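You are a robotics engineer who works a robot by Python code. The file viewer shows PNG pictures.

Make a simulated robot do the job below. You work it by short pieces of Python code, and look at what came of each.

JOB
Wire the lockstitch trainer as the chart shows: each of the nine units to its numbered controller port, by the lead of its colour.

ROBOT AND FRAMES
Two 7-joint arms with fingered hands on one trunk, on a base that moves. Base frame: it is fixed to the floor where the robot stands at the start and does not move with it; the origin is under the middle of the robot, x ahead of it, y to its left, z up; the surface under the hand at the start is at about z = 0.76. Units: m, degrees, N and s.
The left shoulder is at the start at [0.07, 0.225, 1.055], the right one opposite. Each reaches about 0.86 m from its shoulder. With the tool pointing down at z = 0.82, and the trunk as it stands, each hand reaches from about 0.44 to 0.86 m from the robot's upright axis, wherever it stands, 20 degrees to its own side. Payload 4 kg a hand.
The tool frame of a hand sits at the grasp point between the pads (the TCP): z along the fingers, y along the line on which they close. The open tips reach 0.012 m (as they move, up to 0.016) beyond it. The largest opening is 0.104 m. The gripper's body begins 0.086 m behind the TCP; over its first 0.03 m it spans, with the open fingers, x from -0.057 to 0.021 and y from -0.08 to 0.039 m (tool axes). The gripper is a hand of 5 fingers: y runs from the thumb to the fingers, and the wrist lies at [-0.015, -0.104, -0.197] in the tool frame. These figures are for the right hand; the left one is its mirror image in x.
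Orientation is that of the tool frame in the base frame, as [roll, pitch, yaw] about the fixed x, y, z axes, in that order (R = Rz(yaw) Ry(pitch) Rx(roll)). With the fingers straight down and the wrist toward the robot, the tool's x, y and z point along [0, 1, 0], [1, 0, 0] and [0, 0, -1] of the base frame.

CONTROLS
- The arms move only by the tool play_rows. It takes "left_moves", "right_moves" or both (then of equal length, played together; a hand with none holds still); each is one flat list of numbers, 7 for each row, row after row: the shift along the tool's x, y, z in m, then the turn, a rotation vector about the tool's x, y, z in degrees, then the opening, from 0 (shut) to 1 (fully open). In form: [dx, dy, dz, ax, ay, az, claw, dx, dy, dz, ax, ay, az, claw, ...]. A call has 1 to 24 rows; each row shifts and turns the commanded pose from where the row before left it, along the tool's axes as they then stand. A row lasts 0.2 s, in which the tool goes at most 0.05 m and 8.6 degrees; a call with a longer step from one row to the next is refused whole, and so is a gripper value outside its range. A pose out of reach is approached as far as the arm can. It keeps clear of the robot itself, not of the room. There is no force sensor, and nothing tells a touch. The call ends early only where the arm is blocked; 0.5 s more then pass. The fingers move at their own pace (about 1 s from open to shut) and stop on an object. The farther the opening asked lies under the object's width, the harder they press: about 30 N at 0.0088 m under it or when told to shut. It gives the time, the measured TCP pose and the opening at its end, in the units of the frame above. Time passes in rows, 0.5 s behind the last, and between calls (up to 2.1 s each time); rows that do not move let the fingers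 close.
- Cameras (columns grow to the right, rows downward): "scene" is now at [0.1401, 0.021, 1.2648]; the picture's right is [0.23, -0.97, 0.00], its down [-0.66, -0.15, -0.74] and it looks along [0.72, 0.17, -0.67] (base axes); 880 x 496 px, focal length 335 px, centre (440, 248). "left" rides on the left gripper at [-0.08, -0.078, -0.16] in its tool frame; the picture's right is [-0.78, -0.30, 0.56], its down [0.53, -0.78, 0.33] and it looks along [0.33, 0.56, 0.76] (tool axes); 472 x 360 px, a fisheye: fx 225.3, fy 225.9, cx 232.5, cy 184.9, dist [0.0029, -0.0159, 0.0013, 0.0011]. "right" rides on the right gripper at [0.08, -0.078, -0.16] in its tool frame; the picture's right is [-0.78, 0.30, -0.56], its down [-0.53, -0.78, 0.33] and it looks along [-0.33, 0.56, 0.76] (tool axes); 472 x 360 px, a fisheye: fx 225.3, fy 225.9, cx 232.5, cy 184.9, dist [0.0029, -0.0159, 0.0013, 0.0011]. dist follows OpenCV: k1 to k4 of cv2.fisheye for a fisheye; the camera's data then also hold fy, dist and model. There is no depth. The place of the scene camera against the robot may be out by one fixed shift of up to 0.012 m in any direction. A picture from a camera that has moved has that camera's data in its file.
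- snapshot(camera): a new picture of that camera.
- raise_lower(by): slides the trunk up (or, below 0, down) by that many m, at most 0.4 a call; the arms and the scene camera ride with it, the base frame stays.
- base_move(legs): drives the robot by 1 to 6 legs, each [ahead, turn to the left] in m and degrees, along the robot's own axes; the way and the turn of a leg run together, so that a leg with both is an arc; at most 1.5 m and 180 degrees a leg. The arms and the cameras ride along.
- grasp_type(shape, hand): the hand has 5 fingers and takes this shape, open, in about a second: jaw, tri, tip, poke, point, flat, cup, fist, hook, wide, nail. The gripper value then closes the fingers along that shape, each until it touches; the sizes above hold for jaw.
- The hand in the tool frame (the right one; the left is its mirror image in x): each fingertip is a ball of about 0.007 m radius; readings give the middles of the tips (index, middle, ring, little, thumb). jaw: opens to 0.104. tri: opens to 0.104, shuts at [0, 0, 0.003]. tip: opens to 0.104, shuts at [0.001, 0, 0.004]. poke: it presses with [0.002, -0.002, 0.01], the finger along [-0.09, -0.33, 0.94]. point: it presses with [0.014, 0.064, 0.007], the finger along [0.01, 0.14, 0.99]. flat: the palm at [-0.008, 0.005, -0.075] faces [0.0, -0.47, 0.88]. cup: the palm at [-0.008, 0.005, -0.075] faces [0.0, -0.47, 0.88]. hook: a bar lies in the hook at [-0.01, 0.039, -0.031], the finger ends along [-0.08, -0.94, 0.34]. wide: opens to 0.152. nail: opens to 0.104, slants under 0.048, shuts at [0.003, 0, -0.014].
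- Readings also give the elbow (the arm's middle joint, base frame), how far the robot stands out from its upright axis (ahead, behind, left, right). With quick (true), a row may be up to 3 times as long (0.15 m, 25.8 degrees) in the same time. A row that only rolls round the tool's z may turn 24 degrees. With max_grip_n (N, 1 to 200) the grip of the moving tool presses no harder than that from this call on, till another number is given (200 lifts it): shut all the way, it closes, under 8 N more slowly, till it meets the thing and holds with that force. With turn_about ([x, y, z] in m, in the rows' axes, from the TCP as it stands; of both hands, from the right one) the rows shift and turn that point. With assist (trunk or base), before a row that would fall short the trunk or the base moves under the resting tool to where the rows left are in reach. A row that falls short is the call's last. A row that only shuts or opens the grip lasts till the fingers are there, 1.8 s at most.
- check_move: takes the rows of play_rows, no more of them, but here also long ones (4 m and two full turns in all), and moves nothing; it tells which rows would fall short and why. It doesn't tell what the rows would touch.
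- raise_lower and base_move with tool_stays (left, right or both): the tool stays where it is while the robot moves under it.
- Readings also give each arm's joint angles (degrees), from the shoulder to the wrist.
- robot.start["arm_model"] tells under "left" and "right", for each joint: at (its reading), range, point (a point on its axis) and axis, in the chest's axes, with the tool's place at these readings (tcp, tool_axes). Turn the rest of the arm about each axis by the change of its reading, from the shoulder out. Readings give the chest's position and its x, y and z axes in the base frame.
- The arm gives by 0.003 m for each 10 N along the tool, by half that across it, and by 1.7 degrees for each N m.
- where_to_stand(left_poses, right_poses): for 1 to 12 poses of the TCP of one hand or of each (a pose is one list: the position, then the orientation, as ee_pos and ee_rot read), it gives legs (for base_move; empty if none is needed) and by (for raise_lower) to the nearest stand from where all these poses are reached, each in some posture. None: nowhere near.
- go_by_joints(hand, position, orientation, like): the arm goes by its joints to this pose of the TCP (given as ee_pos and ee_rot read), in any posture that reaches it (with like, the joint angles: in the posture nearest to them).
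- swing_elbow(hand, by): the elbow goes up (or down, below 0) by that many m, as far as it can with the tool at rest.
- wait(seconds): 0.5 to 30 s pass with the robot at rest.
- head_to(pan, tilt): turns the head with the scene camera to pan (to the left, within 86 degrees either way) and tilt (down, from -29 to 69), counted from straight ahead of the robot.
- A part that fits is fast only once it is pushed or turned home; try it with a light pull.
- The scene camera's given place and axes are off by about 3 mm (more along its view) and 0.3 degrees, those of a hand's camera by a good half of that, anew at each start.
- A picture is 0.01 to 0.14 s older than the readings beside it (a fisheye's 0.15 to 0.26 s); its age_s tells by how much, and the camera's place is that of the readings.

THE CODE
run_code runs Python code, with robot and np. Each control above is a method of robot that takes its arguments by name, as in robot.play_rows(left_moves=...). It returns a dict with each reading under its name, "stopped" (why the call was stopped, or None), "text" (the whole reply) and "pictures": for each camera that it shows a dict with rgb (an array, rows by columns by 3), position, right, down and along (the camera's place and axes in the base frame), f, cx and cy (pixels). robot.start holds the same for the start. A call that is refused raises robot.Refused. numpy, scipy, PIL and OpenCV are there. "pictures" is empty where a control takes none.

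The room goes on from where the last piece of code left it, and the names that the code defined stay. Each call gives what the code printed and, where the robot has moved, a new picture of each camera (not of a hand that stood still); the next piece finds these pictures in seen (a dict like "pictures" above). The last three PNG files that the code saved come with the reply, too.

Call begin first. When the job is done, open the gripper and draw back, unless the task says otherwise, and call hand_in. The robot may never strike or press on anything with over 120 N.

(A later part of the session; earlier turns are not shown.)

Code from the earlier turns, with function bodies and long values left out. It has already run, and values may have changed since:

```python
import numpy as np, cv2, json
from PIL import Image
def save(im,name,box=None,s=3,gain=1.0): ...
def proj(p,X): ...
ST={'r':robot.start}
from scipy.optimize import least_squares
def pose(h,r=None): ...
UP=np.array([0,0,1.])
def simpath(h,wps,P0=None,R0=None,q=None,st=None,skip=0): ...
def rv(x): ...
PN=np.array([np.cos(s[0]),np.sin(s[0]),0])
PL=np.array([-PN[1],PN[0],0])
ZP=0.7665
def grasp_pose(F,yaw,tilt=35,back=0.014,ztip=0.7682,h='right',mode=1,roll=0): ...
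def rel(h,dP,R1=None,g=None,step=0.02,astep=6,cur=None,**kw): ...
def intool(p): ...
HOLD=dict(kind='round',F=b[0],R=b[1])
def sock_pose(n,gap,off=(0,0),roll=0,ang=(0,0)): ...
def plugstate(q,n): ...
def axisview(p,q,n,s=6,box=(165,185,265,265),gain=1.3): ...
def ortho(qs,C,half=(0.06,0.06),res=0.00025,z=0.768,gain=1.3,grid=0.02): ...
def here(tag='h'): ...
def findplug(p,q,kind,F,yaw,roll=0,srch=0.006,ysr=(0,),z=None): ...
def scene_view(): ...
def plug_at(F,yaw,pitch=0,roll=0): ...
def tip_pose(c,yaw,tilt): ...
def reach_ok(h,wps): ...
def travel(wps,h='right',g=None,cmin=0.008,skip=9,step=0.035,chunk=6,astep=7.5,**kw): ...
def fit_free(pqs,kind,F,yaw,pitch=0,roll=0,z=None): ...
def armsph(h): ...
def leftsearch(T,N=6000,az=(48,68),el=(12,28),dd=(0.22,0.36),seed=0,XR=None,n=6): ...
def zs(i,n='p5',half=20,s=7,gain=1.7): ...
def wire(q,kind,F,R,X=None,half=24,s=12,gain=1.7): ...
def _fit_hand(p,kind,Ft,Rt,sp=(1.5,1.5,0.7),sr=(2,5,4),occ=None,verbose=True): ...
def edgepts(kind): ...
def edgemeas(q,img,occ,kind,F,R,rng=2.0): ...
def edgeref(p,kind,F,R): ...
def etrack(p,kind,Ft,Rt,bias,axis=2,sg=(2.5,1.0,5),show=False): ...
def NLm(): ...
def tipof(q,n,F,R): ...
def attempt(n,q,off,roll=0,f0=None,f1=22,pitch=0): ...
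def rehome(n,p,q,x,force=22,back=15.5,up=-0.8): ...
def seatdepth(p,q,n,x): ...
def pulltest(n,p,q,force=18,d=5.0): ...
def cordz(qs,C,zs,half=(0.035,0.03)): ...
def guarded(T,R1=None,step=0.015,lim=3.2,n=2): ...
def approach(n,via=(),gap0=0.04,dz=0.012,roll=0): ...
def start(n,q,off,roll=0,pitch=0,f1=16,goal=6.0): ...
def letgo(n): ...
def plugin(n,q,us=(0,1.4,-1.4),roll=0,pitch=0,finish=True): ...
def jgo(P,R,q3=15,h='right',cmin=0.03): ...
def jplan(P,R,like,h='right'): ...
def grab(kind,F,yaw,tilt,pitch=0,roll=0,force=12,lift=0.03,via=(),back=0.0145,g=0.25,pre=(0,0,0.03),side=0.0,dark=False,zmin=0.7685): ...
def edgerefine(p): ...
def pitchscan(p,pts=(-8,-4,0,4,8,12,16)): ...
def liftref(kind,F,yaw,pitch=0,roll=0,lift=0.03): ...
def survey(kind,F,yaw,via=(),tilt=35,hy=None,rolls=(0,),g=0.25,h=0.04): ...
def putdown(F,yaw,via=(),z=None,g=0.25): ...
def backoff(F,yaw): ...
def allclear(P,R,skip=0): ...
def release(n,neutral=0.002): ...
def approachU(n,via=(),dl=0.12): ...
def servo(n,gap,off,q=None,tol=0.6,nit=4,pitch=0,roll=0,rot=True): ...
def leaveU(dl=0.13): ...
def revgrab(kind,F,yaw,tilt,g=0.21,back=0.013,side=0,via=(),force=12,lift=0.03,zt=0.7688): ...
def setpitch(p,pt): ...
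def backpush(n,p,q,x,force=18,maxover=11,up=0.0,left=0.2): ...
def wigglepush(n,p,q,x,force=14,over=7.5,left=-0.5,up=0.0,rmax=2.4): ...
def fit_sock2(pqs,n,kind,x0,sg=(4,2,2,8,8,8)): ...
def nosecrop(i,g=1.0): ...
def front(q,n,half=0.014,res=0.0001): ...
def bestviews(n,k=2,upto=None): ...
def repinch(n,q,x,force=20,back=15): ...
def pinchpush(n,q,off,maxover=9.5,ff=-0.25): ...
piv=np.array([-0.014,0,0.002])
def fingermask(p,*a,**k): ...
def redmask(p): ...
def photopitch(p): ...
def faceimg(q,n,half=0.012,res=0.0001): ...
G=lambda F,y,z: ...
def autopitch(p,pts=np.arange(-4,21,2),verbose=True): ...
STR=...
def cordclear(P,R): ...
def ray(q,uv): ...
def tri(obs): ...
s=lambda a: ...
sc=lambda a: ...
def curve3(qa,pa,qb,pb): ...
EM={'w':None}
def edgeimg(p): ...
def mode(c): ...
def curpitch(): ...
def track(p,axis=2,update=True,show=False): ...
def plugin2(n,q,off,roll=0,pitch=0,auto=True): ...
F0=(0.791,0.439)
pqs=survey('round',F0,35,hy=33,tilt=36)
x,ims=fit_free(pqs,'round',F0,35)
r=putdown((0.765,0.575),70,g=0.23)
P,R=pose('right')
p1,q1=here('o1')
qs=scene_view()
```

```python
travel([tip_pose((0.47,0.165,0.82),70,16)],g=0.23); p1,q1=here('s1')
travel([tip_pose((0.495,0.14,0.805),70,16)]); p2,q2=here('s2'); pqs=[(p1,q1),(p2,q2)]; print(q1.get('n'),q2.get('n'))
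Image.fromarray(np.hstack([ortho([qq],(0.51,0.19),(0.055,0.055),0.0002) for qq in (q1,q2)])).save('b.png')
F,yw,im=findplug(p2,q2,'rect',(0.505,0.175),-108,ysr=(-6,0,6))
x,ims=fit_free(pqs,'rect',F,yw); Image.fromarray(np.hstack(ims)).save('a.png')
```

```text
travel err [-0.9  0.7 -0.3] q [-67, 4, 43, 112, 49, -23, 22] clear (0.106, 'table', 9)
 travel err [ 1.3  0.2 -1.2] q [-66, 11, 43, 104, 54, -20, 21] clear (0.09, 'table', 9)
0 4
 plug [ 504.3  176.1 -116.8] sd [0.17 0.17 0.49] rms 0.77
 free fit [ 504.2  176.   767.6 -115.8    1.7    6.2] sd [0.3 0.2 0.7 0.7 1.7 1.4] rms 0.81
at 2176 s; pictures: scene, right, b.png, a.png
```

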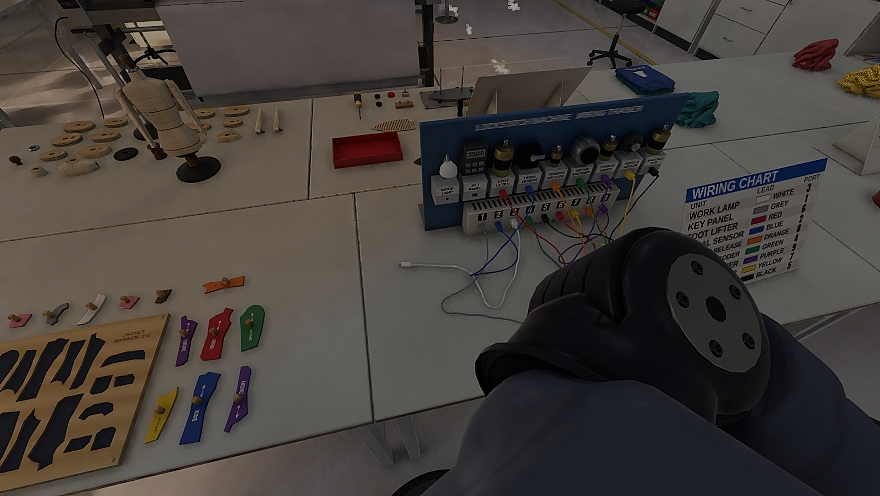

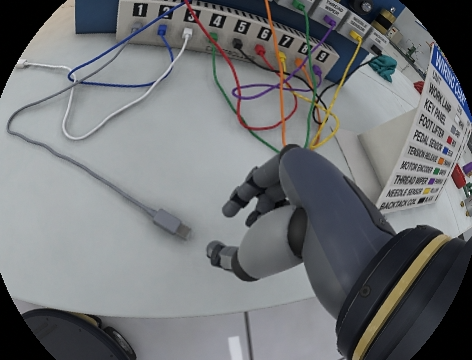

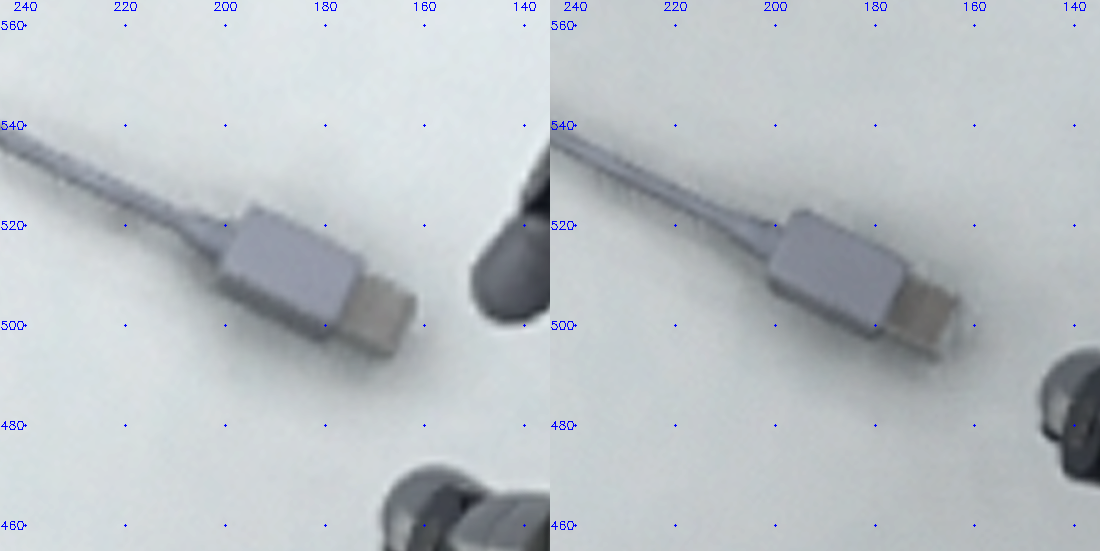

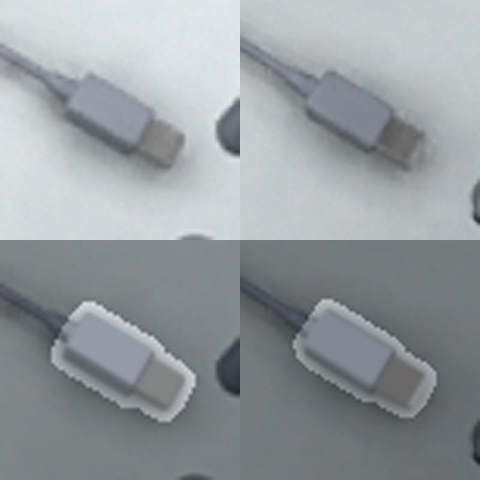

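```python
STR['red']=[(0.815,0.26,0.925),(0.78,0.235,0.90),(0.74,0.17,0.83),(0.68,0.10,0.77)]
p,q=revgrab('rect',np.array([0.5042,0.176,ZP]),-116,-16,g=0.23,back=0.014,zt=0.769)
w=[plug_at((0.55,0.18,0.805),285),plug_at((0.60,0.195,0.805),320),plug_at((0.63,0.21,0.797),340)]
print(simpath('right',w+[plug_at((0.63,0.21,0.767),340)],skip=9),cordclear(*w[-1]),cordclear(*plug_at((0.63,0.21,0.767),340)))
travel(w,step=0.02,chunk=5); p,q=here('c'); save(p['rgb'],'b.png',None,2,1.15)
```

```text
travel err [ 0.7 -0.1  0.8] q [-52, 1, 46, 108, 35, -31, 29] clear (0.074, 'table', 9)
 off [-0.8 -0.8  0.5]
 shut w 0.0127 tips [0.0003 0.0119 0.0034] [ 0.     -0.0124  0.0027]
{'ok': np.True_, 'margin': 8, 'jump': 15, 'clear': (0.056, 'table', 9), 'q': array([-29.,  49.,  23.,  55., 108., -71., -87.])} {'orange': (0.096, 11), 'green': (0.125, 11), 'blue': (0.048, 9), 'red': (0.058, 9)} {'orange': (0.085, 11), 'green': (0.108, 12), 'blue': (0.046, 9), 'red': (0.052, 9)}
 travel err [1.1 1.3 0.4] q [-33, 47, 32, 62, 102, -75, -82] clear (0.087, 'table', 9)
at 2189 s; pictures: scene, right, a.png, b.png
```

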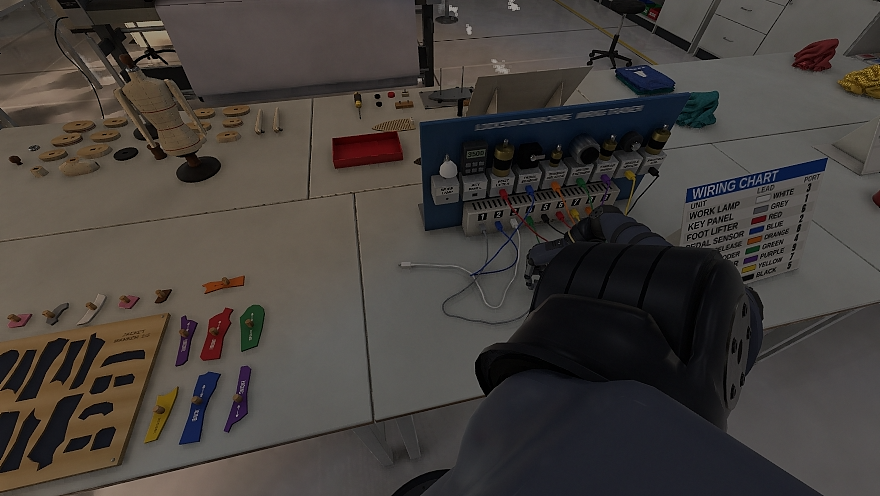

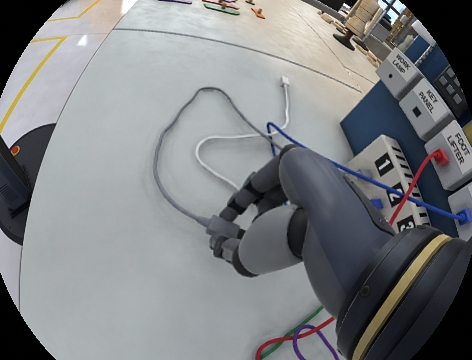

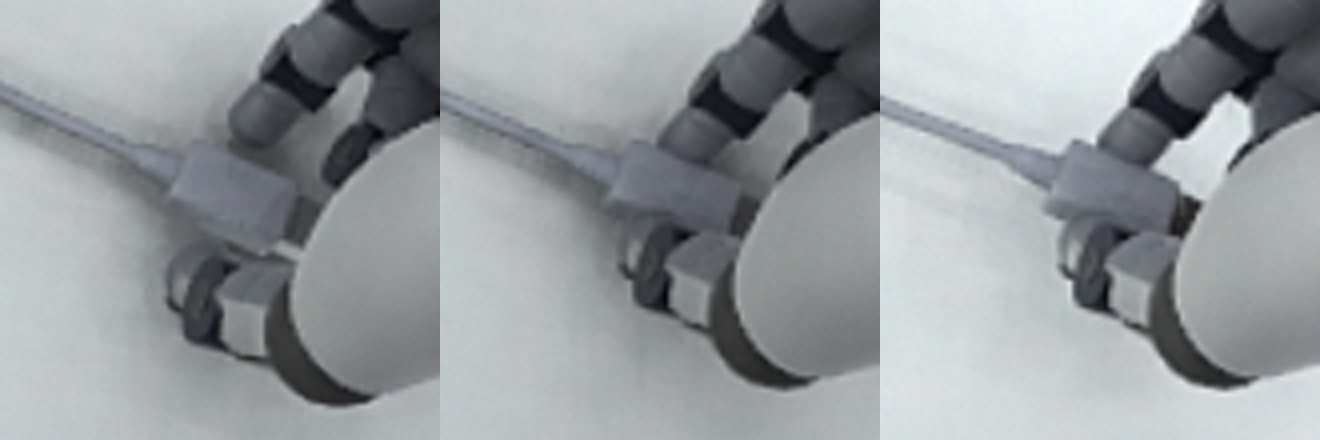

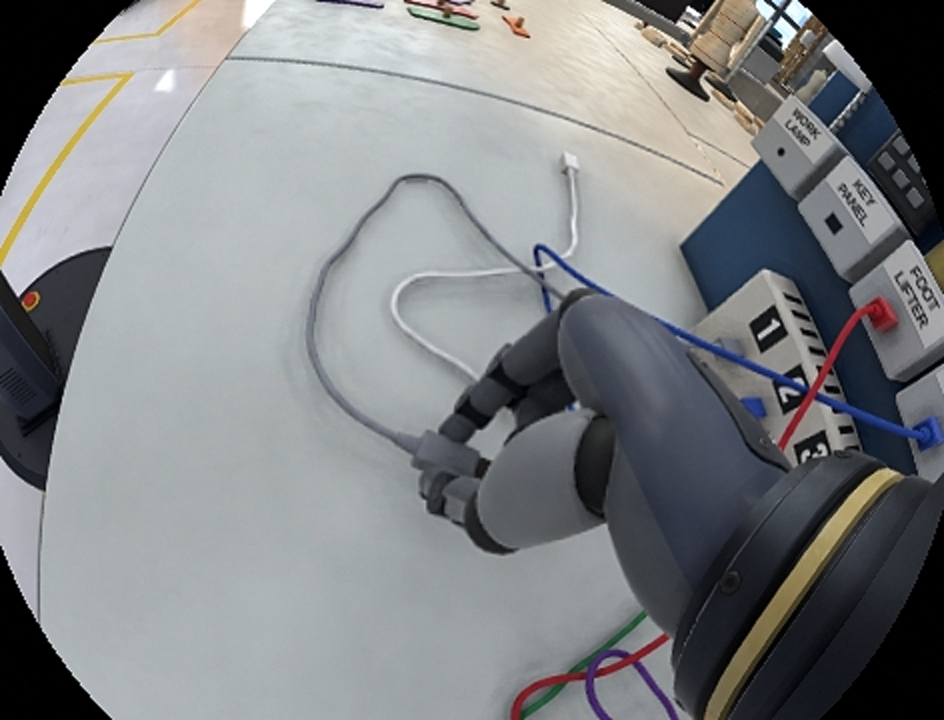

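```python
r=putdown((0.632,0.212),343,g=0.23)
P,R=pose('right')
travel([(P+UP*0.03+np.array([-0.03,0,0]),R),tip_pose((0.56,0.20,0.87),110,22),tip_pose((0.58,0.21,0.88),50,30),tip_pose((0.585,0.23,0.85),5,33)],chunk=6)
p,q=here('o'); Image.fromarray(ortho([q],(0.62,0.21),(0.06,0.06),0.0002)).save('b.png'); save(p['rgb'],'a.png',None,2,1.15)
```

```text
travel err [ 0.3 -2.3 -0.3] q [-27, 48, 28, 55, 101, -77, -87] clear (0.063, 'table', 9)
Traceback (most recent call last):
  File "code324", line 3, in <module>
    travel([(P+UP*0.03+np.array([-0.03,0,0]),R),tip_pose((0.56,0.20,0.87),110,22),tip_pose((0.58,0.21,0.88),50,30),tip_pose((0.585,0.23,0.85),5,33)],chunk=6)
    ~~~~~~^^^^^^^^^^^^^^^^^^^^^^^^^^^^^^^^^^^^^^^^^^^^^^^^^^^^^^^^^^^^^^^^^^^^^^^^^^^^^^^^^^^^^^^^^^^^^^^^^^^^^^^^^^^^^^^^^^^^^^^^^^^^^^^^^^^^^^^^^^^^^^^^^^^
  File "code82", line 9, in travel
    if not ok: raise RuntimeError('reach: '+t)
               ^^^^^^^^^^^^^^^^^^^^^^^^^^^^^^^
RuntimeError: reach: right hand would fall short: row 4 (row 4: the arm would meet the robot's body; short by 0.018 m and 22.0 degrees; another posture of the arm reaches the last pose; with assist the robot looks for a place from which the rows are in reach)
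right
at 2196 s; pictures: scene, right, b.png
```

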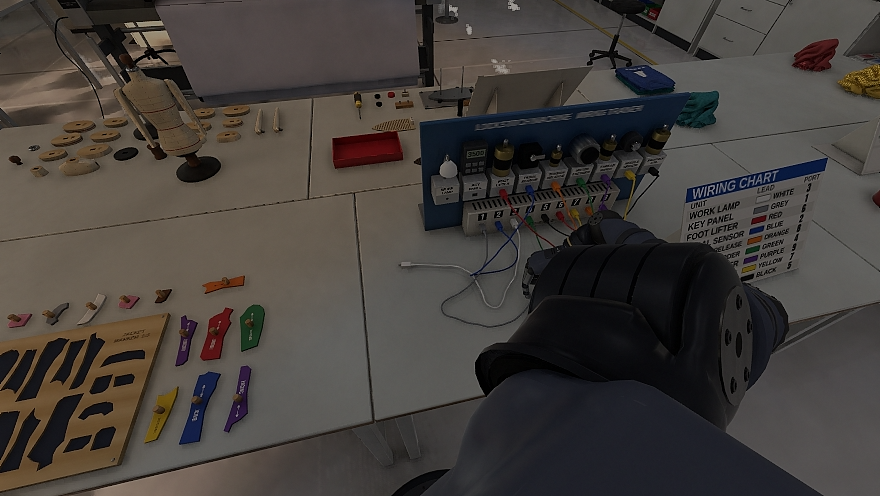

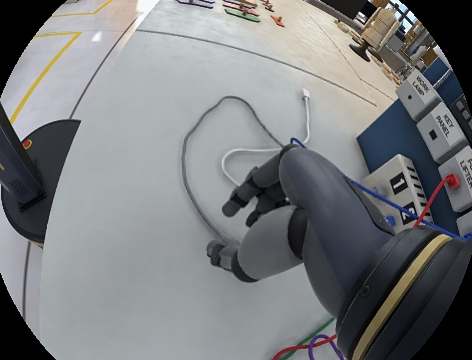

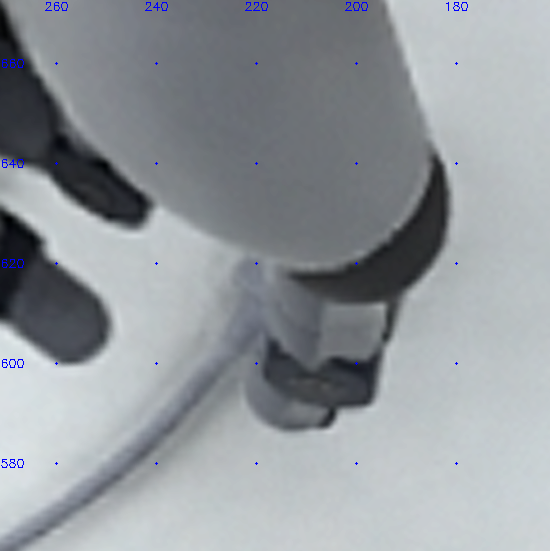

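```python
P,R=pose('right')
travel([(P+UP*0.03,R),tip_pose((0.60,0.19,0.87),110,22),tip_pose((0.62,0.19,0.88),50,30)],chunk=6)
travel([tip_pose((0.62,0.22,0.86),8,33)],chunk=6)
p,q=here('o'); Image.fromarray(ortho([q],(0.63,0.20),(0.06,0.06),0.0002)).save('b.png'); save(p['rgb'],'a.png',None,2,1.15)
```

```text
travel err [-0.8 -0.6 -1.7] q [-37, 4, 60, 113, 35, -48, 42] clear (0.139, 'table', 9)
 travel err [2.  0.3 0.9] q [-17, -11, 52, 118, -23, -61, 89] clear (0.127, 'table', 9)
at 2203 s; pictures: scene, right, b.png, a.png
```

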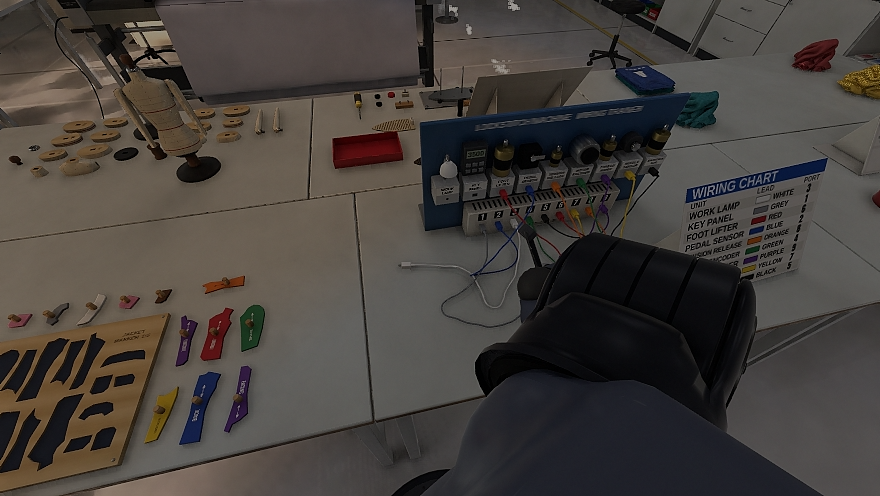

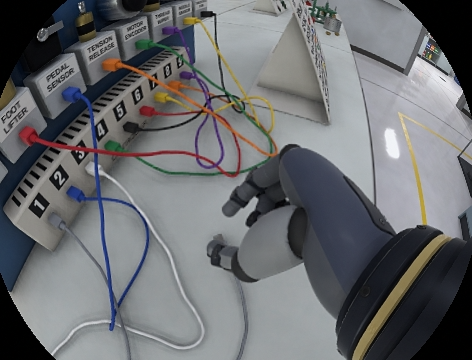

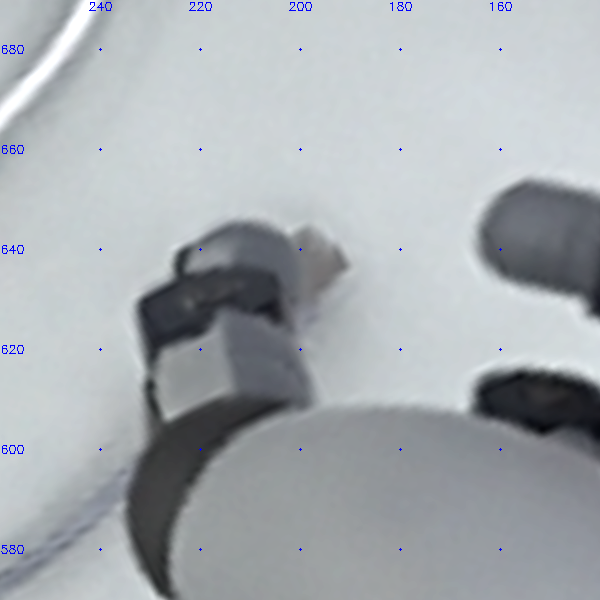

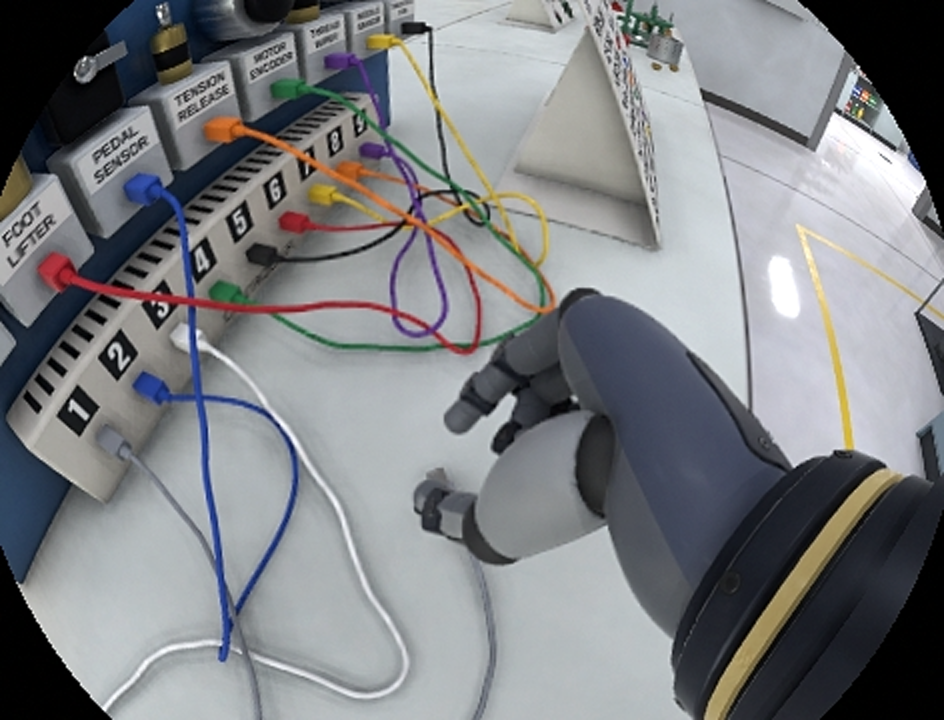

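```python
F0=(0.631,0.203)
pqs=survey('rect',F0,-40,hy=-12,tilt=33)
F,yw,im=findplug(*pqs[1],'rect',F0,-40,ysr=(-6,0,6))
x,ims=fit_free(pqs,'rect',F,yw); Image.fromarray(np.hstack(ims)).save('c.png'); print([q.get('n') for p,q in pqs])
P,R=grasp_pose(np.r_[x[:2]/1000,ZP],x[3],38); print(simpath('right',[(P+UP*0.03,R),(P,R)],skip=9),reach_ok('right',[(P+UP*0.03,R),(P,R)]))
```

```text
travel err [-1.4  0.7  0.5] q [-31, 11, 19, 114, -29, -92, 144] clear (0.088, 'table', 9)
 travel err [-0.9  0.   0.3] q [-35, 13, 22, 110, -25, -86, 145] clear (0.073, 'table', 9)
 plug [631.8 203.3 -40.4] sd [0.17 0.19 0.49] rms 0.88
 free fit [631.6 203.1 766.5 -40.6   0.6  -4.9] sd [0.2 0.3 0.4 0.4 1.2 0.7] rms 0.85
[5, 5]
{'ok': np.True_, 'margin': 9, 'jump': 6, 'clear': (0.027, 'table', 9), 'q': array([-12.,  14.,  22.,  86., -30., -99., 163.])} (True, 'every row is in reach\nright ')
at 2207 s; pictures: scene, right, b.png, c.png
```

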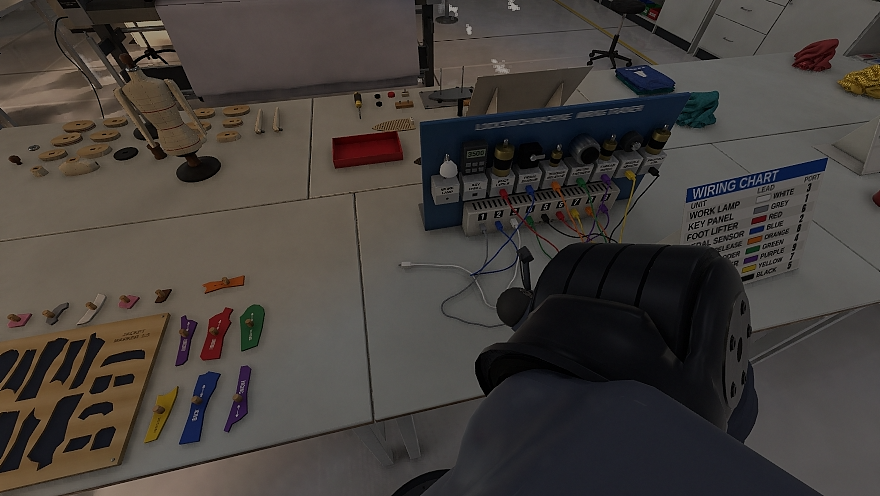

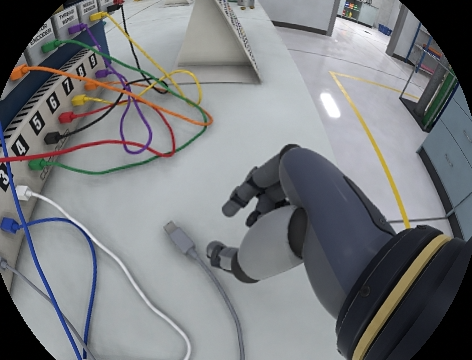

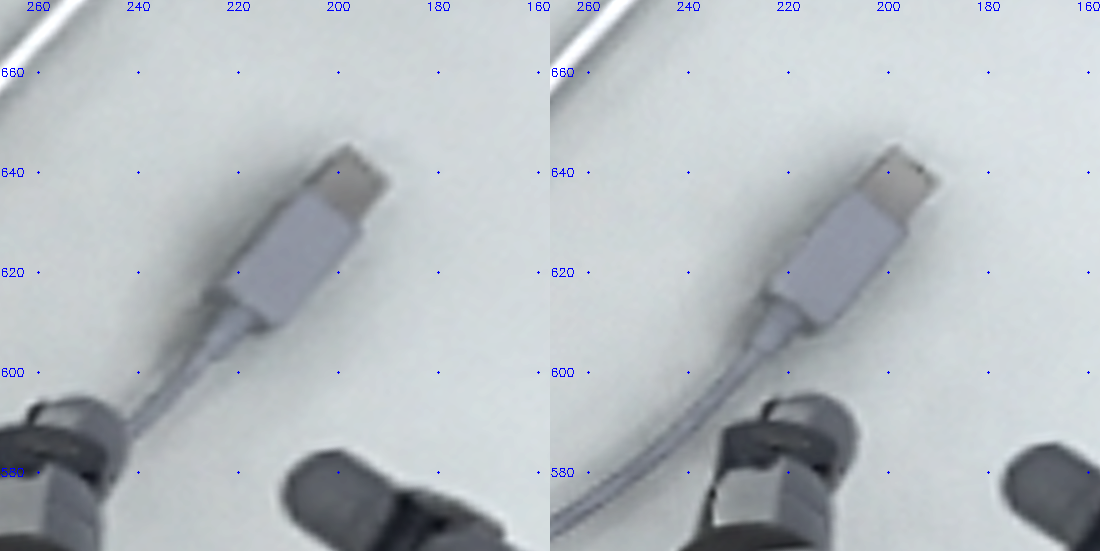

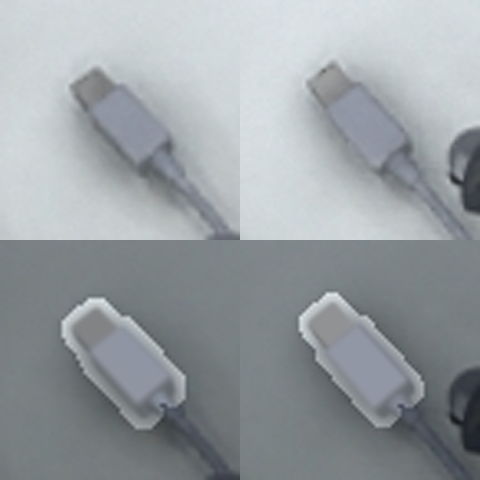

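```python
r=grab('rect',np.r_[x[:2]/1000,ZP],x[3],38,g=0.23,back=0.016,force=14,dark=True)
if r:
    p,q=r; PL_=p; print(np.round(ST['r']['right_joint angles']))
    BL=HOLD['bias'].copy(); autopitch(p)
    WC=(-0.6,-1.9,2.5); EM['w']=WC; BC=edgeref(p,'rect',HOLD['Fr'],HOLD['Rr']); HOLD['bias']=BC; print(np.round(BC,2)); autopitch(p)
    F,R,inf,im=track(p,show=True,update=False); print(inf)
    ci=edgeimg(p)[195:260,180:255,0]; ci=np.clip((ci+30)*2.5,0,255).astype(np.uint8)
    Image.fromarray(np.hstack([cv2.resize(im,(480,480)),np.repeat(cv2.resize(ci,(554,480),interpolation=cv2.INTER_CUBIC)[...,None],3,-1)])).save('c.png')
```

```text
travel err [-0.5  0.8 -0.7] q [-11, 11, 26, 89, -34, -100, 159] clear (0.043, 'table', 9)
 refit [632.  203.  -40.5] rms 1.29
 off [ 0.  -0.2  1.1]
 off [-0.1 -0.1  1.5]
 shut w 0.0109 tips [0.0016 0.0111 0.0033] [ 0.0022 -0.0135  0.0023]
 refit [631.8 203.  -42.5] rms 1.37
 tips rel. plug [[-15.0, -12.0, 3.5], [-16.0, 12.5, 4.7]]
 in hand d [ 0.2 -0.1 -0.  -0.   0.3  2.7] sd [0.1 0.1 0.1 0.5 0.3 0.3] rms 1.42
 edge refine [-0.5  0.  -0.5] 0.39
 bias [-0.4 -0.3 -0.2 -0.5 -0.3]
 hold F [11.3 -0.8 15.4] tilt 38.3
[ -12.   11.   26.   92.  -34. -102.  157.]
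 autopitch 2.0 rms 0.37 yaw 0.6 skew 0.4 | 0.47 0.42 0.38 0.37 0.38 0.41 0.48 0.54 0.61 0.67 0.69 0.70 0.77
[-0.26  0.21 -1.57  0.   -0.23]
 autopitch 3.9 rms 0.19 yaw 1.3 skew 0.4 | 0.38 0.34 0.32 0.20 0.19 0.21 0.31 0.35 0.35 0.37 0.40 0.44 0.49
{'slip': [-0.0, 0.1], 'pitchup': np.float64(0.0), 'yaw': np.float64(-0.1), 'rms': 0.32, 'n': 22, 'skew': 0.4}
at 2215 s; pictures: scene, right, b.png, a.png, c.png
```

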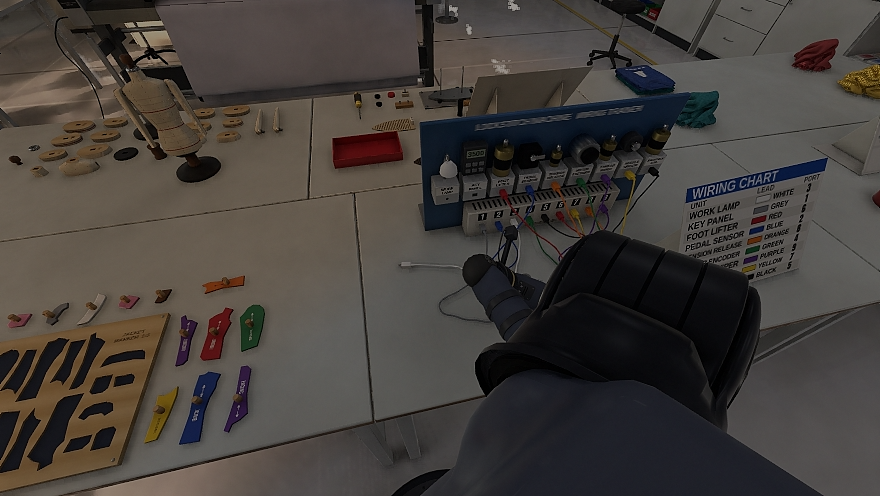

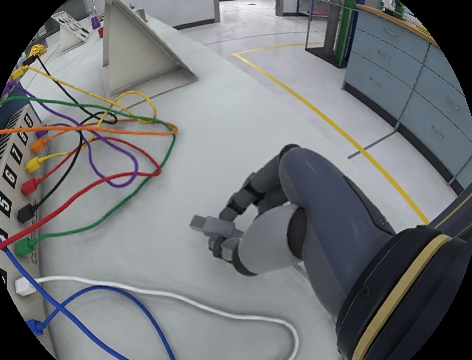

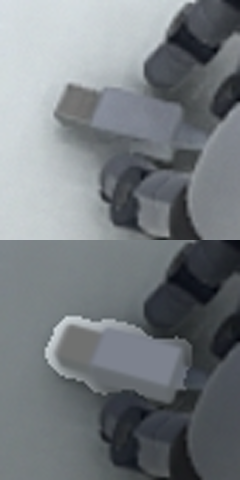

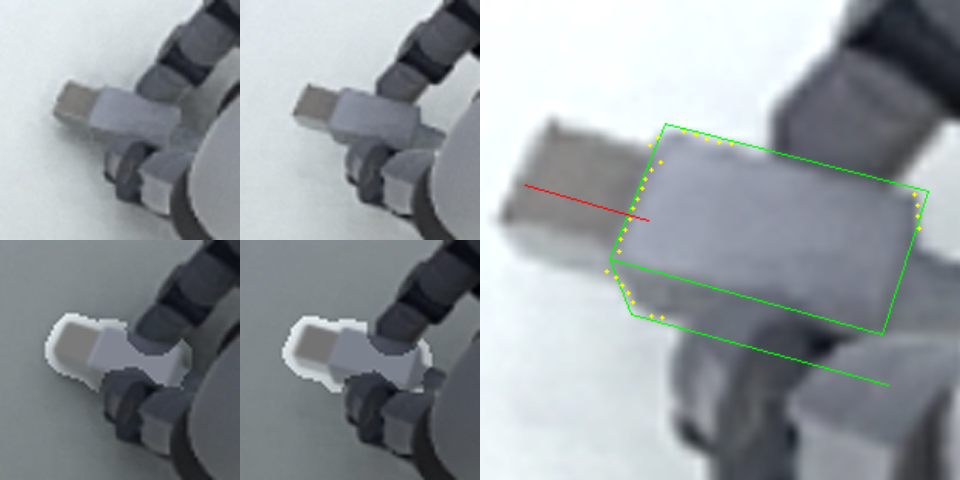

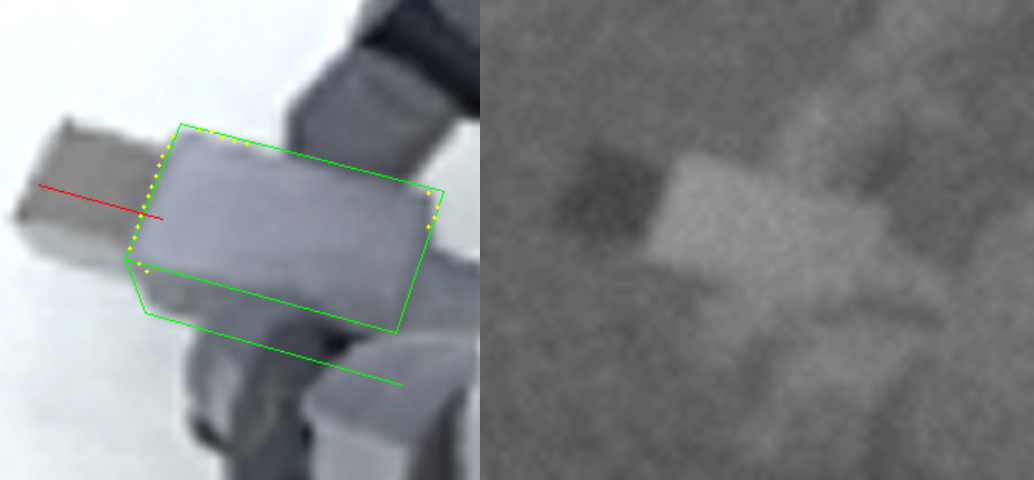

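```python
def mode(c):
    EM['w']=WC if c else None; HOLD['bias']=BC if c else BL
mode(0)
P1,R1=sock_pose('u2',0.035); P2,R2=sock_pose('u2',0.014)
w=[plug_at((0.65,0.25,0.86),-20),plug_at((0.72,0.32,0.92),0),(P1+UP*0.004,R1),(P2,R2)]
print(simpath('right',w,skip=9))
travel(w,step=0.03,chunk=10)
p,q=here('pre'); ims=[]
for c_ in (0,1): mode(c_); autopitch(p); F,R,inf,im=track(p,show=True,update=False); print(inf); ims.append(cv2.resize(im,(480,480)))
mode(0); track(p); plugstate(q,'u2'); _,c=photopitch(p)
Image.fromarray(np.hstack([axisview(p,q,'u2',4,(160,170,280,290))]+ims)).save('c.png')
```

```text
{'ok': np.True_, 'margin': 13, 'jump': 7, 'clear': (0.063, 'lamp', 10), 'q': array([ -1.,  28.,  16.,  98., -22., -90., 124.])}
 travel err [ 2.3 -0.8 -1.3] q [0, 27, 18, 98, -23, -89, 123] clear (0.062, 'lamp', 10)
 autopitch 12.0 rms 0.52 yaw -1.2 skew -0.3 | 0.67 0.60 0.64 0.63 0.65 0.67 0.66 0.58 0.52 0.70 0.69 0.71 0.85
{'slip': [1.0, -0.2], 'pitchup': np.float64(-0.0), 'yaw': np.float64(-2.7), 'rms': 0.64, 'n': 25, 'skew': -0.3}
 autopitch 18.0 rms 0.47 yaw -5.0 skew -0.3 | 1.07 1.15 1.17 1.09 1.02 0.97 0.85 0.77 0.67 0.54 0.53 0.47 0.84
{'slip': [0.6, 0.7], 'pitchup': np.float64(-0.0), 'yaw': np.float64(-5.5), 'rms': 1.16, 'n': 25, 'skew': -0.3}
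 tip in/left/up [-10.9  -3.5  -1.3] yaw/pitch/roll [-3.   0.1  0. ]
 in hand d [ 0.5 -0.1  0.2  3.1  1.9 -1. ] sd [0.1 0.2 0.4 2.2 0.9 0.5] rms 2.36
 photo: roll 3.2 pitchup -1.8 yaw -3.7
at 2219 s; pictures: scene, right, c.png
```

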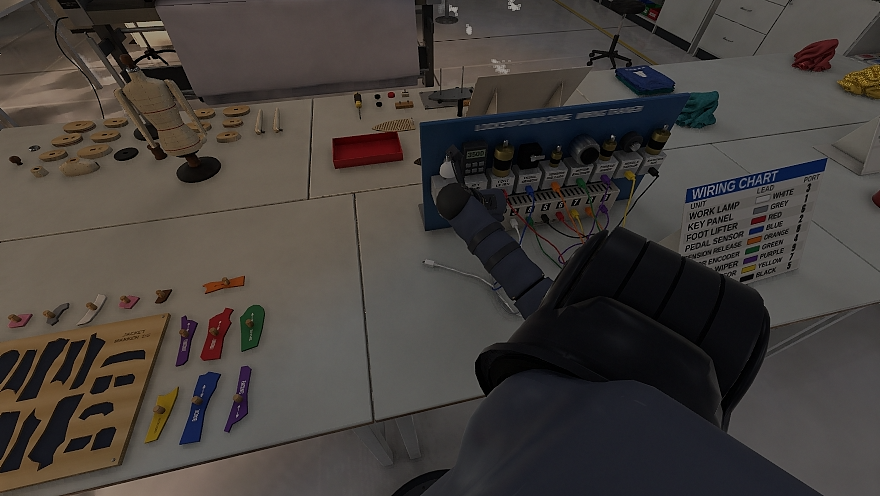

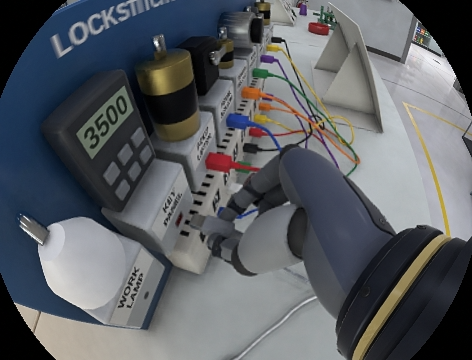

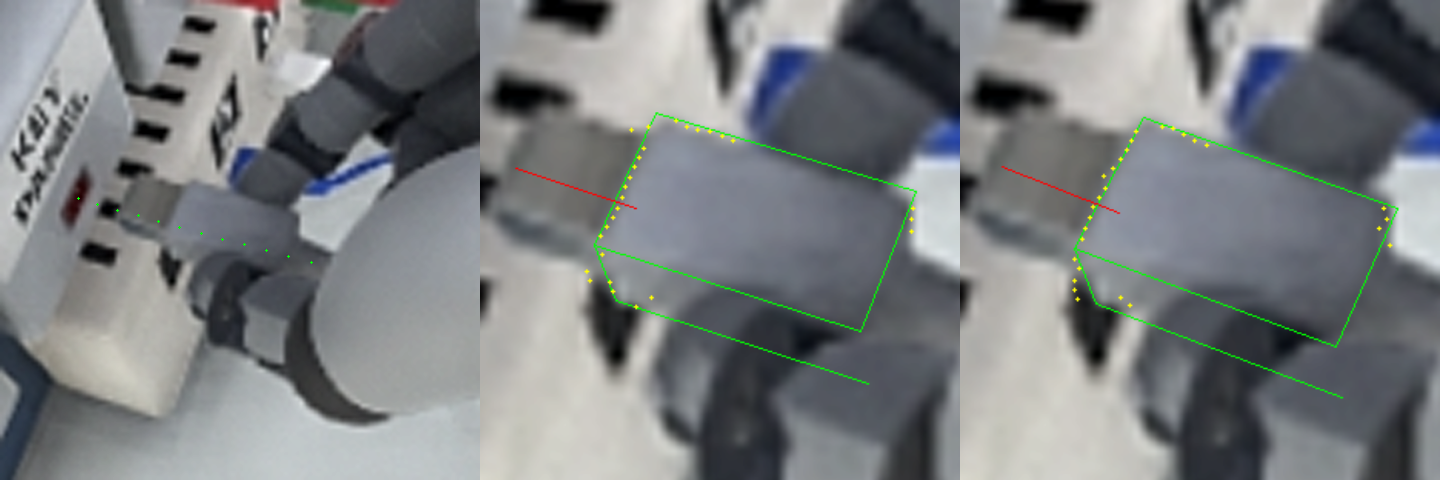

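```python
rel('right',-PN*0.045+PL*0.01,step=0.025); p,q=here('chk'); ims=[]
for c_ in (0,1): mode(c_); autopitch(p)
mode(0); _,c=photopitch(p)
cr=lambda v:np.clip(cv2.resize(v['rgb'][205:250,186:246],None,fx=11,fy=11,interpolation=cv2.INTER_CUBIC)*1.3,0,255).astype(np.uint8)
Image.fromarray(np.hstack([cr(PL_),cr(p)])).save('a.png'); print(np.round(np.array(p['tips'])[[0,4]]*1000,1),np.round(np.array(PL_['tips'])[[0,4]]*1000,1))
```

```text
autopitch 4.0 rms 0.71 yaw -2.4 skew 1.5 | 1.03 0.88 0.86 0.84 0.71 0.77 0.78 0.82 0.88 0.91 0.97 0.97 0.89
 autopitch 13.3 rms 0.39 yaw 1.2 skew 1.5 | 0.71 0.71 0.71 0.68 0.63 0.60 0.56 0.41 0.39 0.39 0.41 0.47 0.58
 in hand d [1.4 0.3 0.6 6.8 1.4 0.2] sd [0.2 0.2 0.5 2.3 0.8 0.5] rms 1.95
 photo: roll 6.8 pitchup -1.3 yaw -2.5
[[  1.1  11.6   3.9]
 [  1.1 -14.1   3.3]] [[  1.1  11.6   3.9]
 [  1.2 -14.6   2.9]]
at 2221 s; pictures: scene, right, a.png
```

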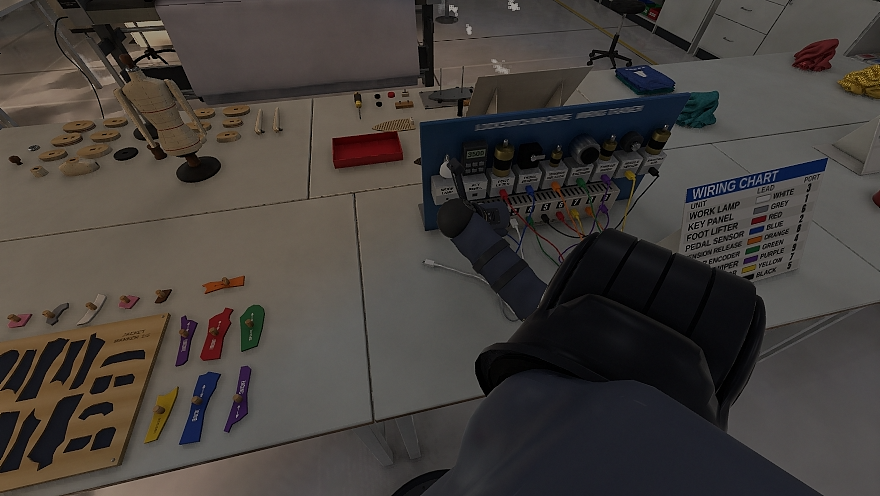

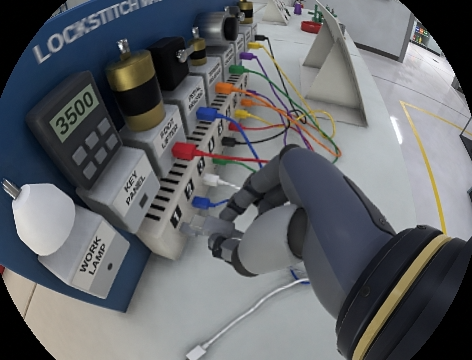

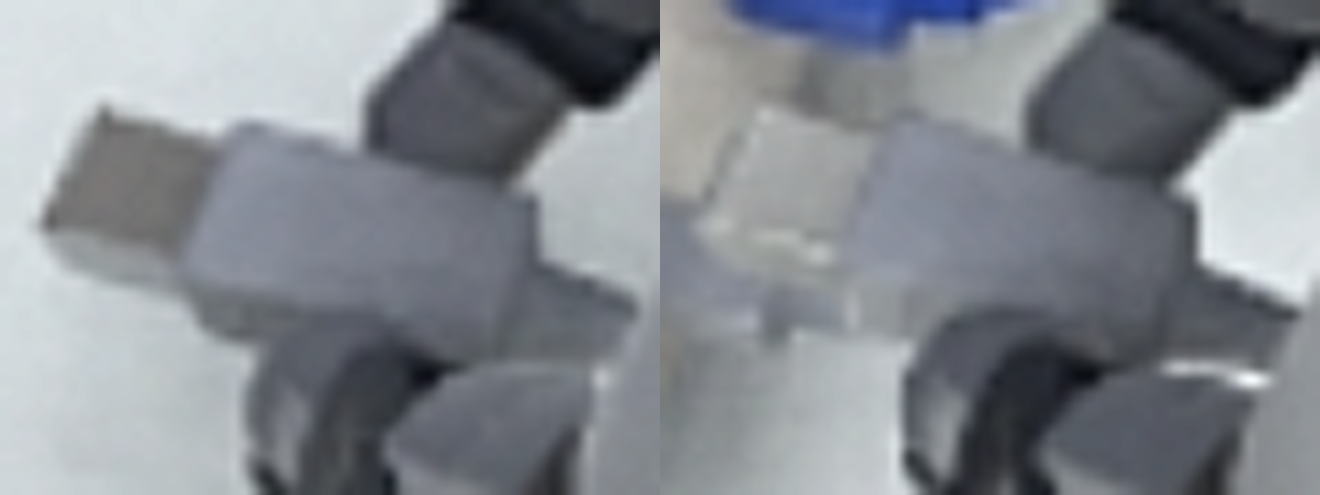

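```python
if '_etrack0' not in globals(): _etrack0=etrack
def etrack(p,kind,Ft,Rt,bias,axis=2,sg=None,show=False):
    return _etrack0(p,kind,Ft,Rt,bias,axis,sg or HOLD.get('sg') or (2.5,1.0,5),show)
qt=intool(p); pts=np.array([[0.013,-0.0058,0.0038],[0.013,0.0058,0.0038],[0,-0.0074,0.0063],[-0.026,-0.0074,0.0063],[-0.028,-0.004,0.002]])
obs=np.array([[-3,0],[-7,-4],[3,-7],[0,7],[0,3]])/11.
u0=proj(qt,HOLD['Fr']+pts@HOLD['Rr'].T)
def par(x):
    R=HOLD['Rr']@rv(np.radians([0,-x[3],x[4]])); return HOLD['Fr']+HOLD['Rr']@(piv+x[:3]/1000)-R@piv,R
f=lambda x:np.r_[((proj(qt,par(x)[0]+pts@par(x)[1].T)-u0-obs)/0.3).ravel(),(x-[0,0,-0.3,3,0])/[1,0.3,0.7,3,1.2]]
xs=least_squares(f,np.zeros(5)).x; print(np.round(xs,2)); Fh,Rh=par(xs); print('tip shift',np.round(HOLD['Rr'].T@(Fh+Rh[:,0]*0.013-HOLD['Fr']-HOLD['Rr'][:,0]*0.013)*1000,2))
HOLD.update(F=Fh,R=Rh,sg=(1.2,0.06,0.25))
travel([sock_pose('u2',0.012)],step=0.025); p,q=here('pre')
res,p,q=plugin2('u2',q,(-0.2,-0.6),roll=-1.5,pitch=2,auto=False); print(res)
```

```text
[ 0.1   0.05 -0.19  2.66  0.24]
tip shift [0.16 0.16 1.06]
 travel err [-0.6  0.9 -0.8] q [1, 27, 17, 97, -22, -91, 121] clear (0.058, 'lamp', 10)
  servo tip [-4.8 -0.6 -0.9] ang 2.8 lm 8 {'slip': [0.6, 0.0], 'pitchup': 2.7, 'yaw': 0.1, 'rms': 0.53, 'n': 27.0, 'skew': 0.1} (0.054, 'lamp', 10)
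  servo tip [-1.7  0.2 -0.3] ang 2.8 lm 7 {'slip': [0.5, -0.0], 'pitchup': 2.7, 'yaw': -0.1, 'rms': 0.59, 'n': 26.0, 'skew': 0.2} (0.049, 'lamp', 10)
  in 0:-0.5/-0.6(0.0,-0.7)y-0 2:1.8/2.0(-0.2,-1.1)y-0 4:3.9/3.6(-0.1,-0.4)y-0 7:5.0/5.4(-0.8,-0.1)y-0 10:7.1/7.9(-1.0,-0.2)y-0 {'slip': [1.3, -0.1], 'pitchup': np.float64(2.7), 'yaw': np.float64(-0.0), 'rms': 0.86, 'n': 24, 'skew': 2.3}
 state [ 7.9 -1.  -0.2] {'slip': [1.3, -0.1], 'pitchup': np.float64(2.7), 'yaw': np.float64(-0.0), 'rms': 0.87, 'n': 24, 'skew': 2.3}
in
at 2231 s; pictures: scene, right, c.png, a.png
```

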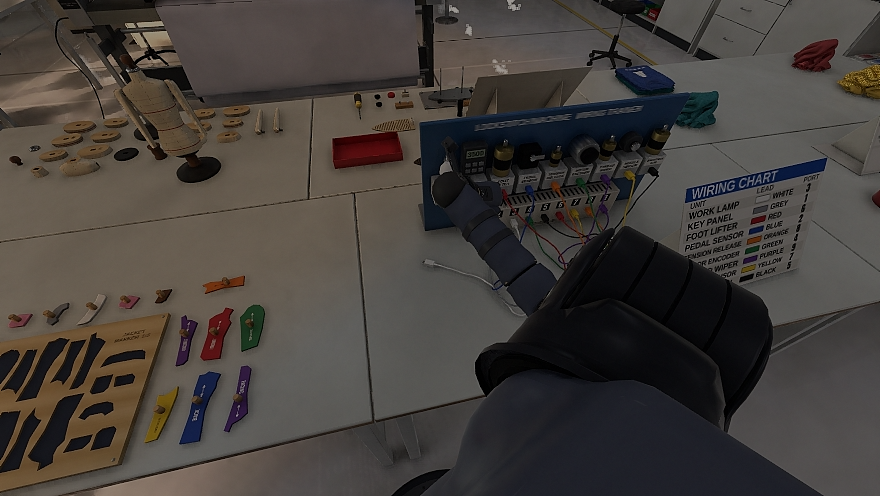

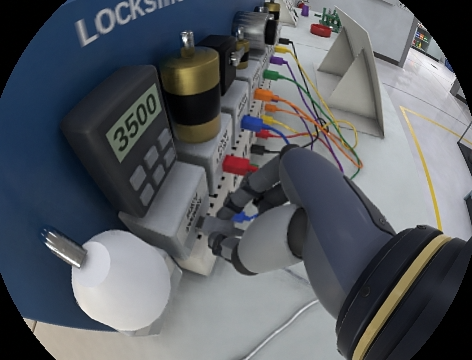

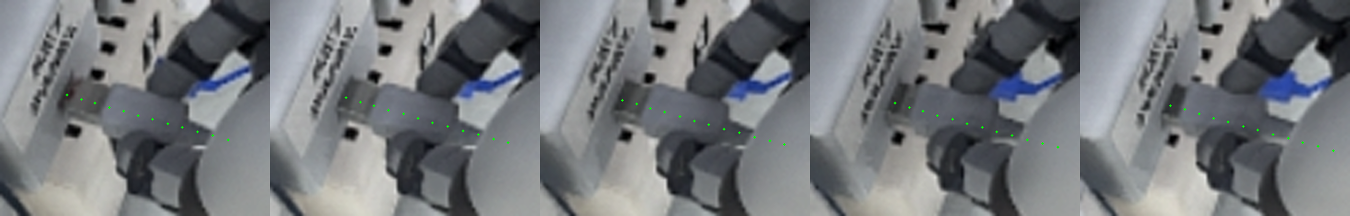

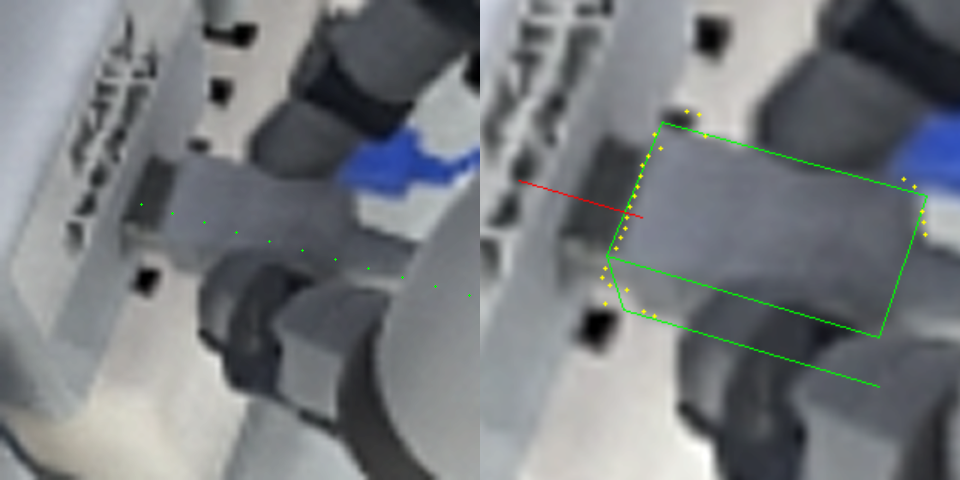

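```python
HOLD['sg']=None
p,q,x=letgo('u2')
if -9<x[0] and abs(x[1])<1.6:
    p,q,x=backpush('u2',p,q,x)
```

```text
free in socket [-5.2 -0.1  0.   1. ]
 shut w 0.0 tips [0.0013 0.0085 0.0043] [ 0.0002 -0.0072  0.0026]
  cmd -37.4 hand [-39.5   0.2  -0.5] plug [-5.2 -0.5  0.   1.9] tips [ 1.1 15.7  1.7]
  cmd -35.2 hand [-38.6  -0.4  -0.3] plug [-5.  -0.5  0.   3.3] tips [ 2.3 14.   1.1]
  cmd -33.0 hand [-37.8  -0.1   0.3] plug [-4.8 -0.6  0.   3.1] tips [ 2.3 14.   1.1]
  cmd -30.8 hand [-36.8   0.3   0.1] plug [-4.4 -0.6  0.   2.6] tips [ 3.6 14.4  1.2]
  cmd -28.6 hand [-35.8   0.8  -0.2] plug [-4.  -0.7  0.   1.5] tips [ 2.8 14.4  3. ]
  cmd -26.4 hand [-34.5   1.4  -0.1] plug [-3.7 -0.5  0.   2.1] tips [ 3.1 14.8  3.5]
  cmd -24.2 hand [-32.2   2.6  -0.5] plug [-1.7  0.   0.   1.3] tips [ 3.1 14.8  3.5]
  cmd -22.0 hand [-30.4   2.9  -0.4] plug [-3.2 -0.3  0.  -0.6] tips [ 3.1 14.8  3.5]
  cmd -19.8 hand [-30.1   2.9  -0.3] plug [-3.2 -0.1  0.   0.6] tips [ 3.1 14.8  3.5]
  cmd -17.6 hand [-29.6   2.4  -0. ] plug [-3.2 -0.6  0.  -0.1] tips [ 4.6 14.7  2.7]
 seated u2 body front in/left/up [ 0.   1.2 -0.1] ang [-0.1  3.4  6.3] rms 2.56
 edge depth [-3.  -0.2  0.  -0.2]
at 2249 s; pictures: scene, right, b.png, a.png
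```

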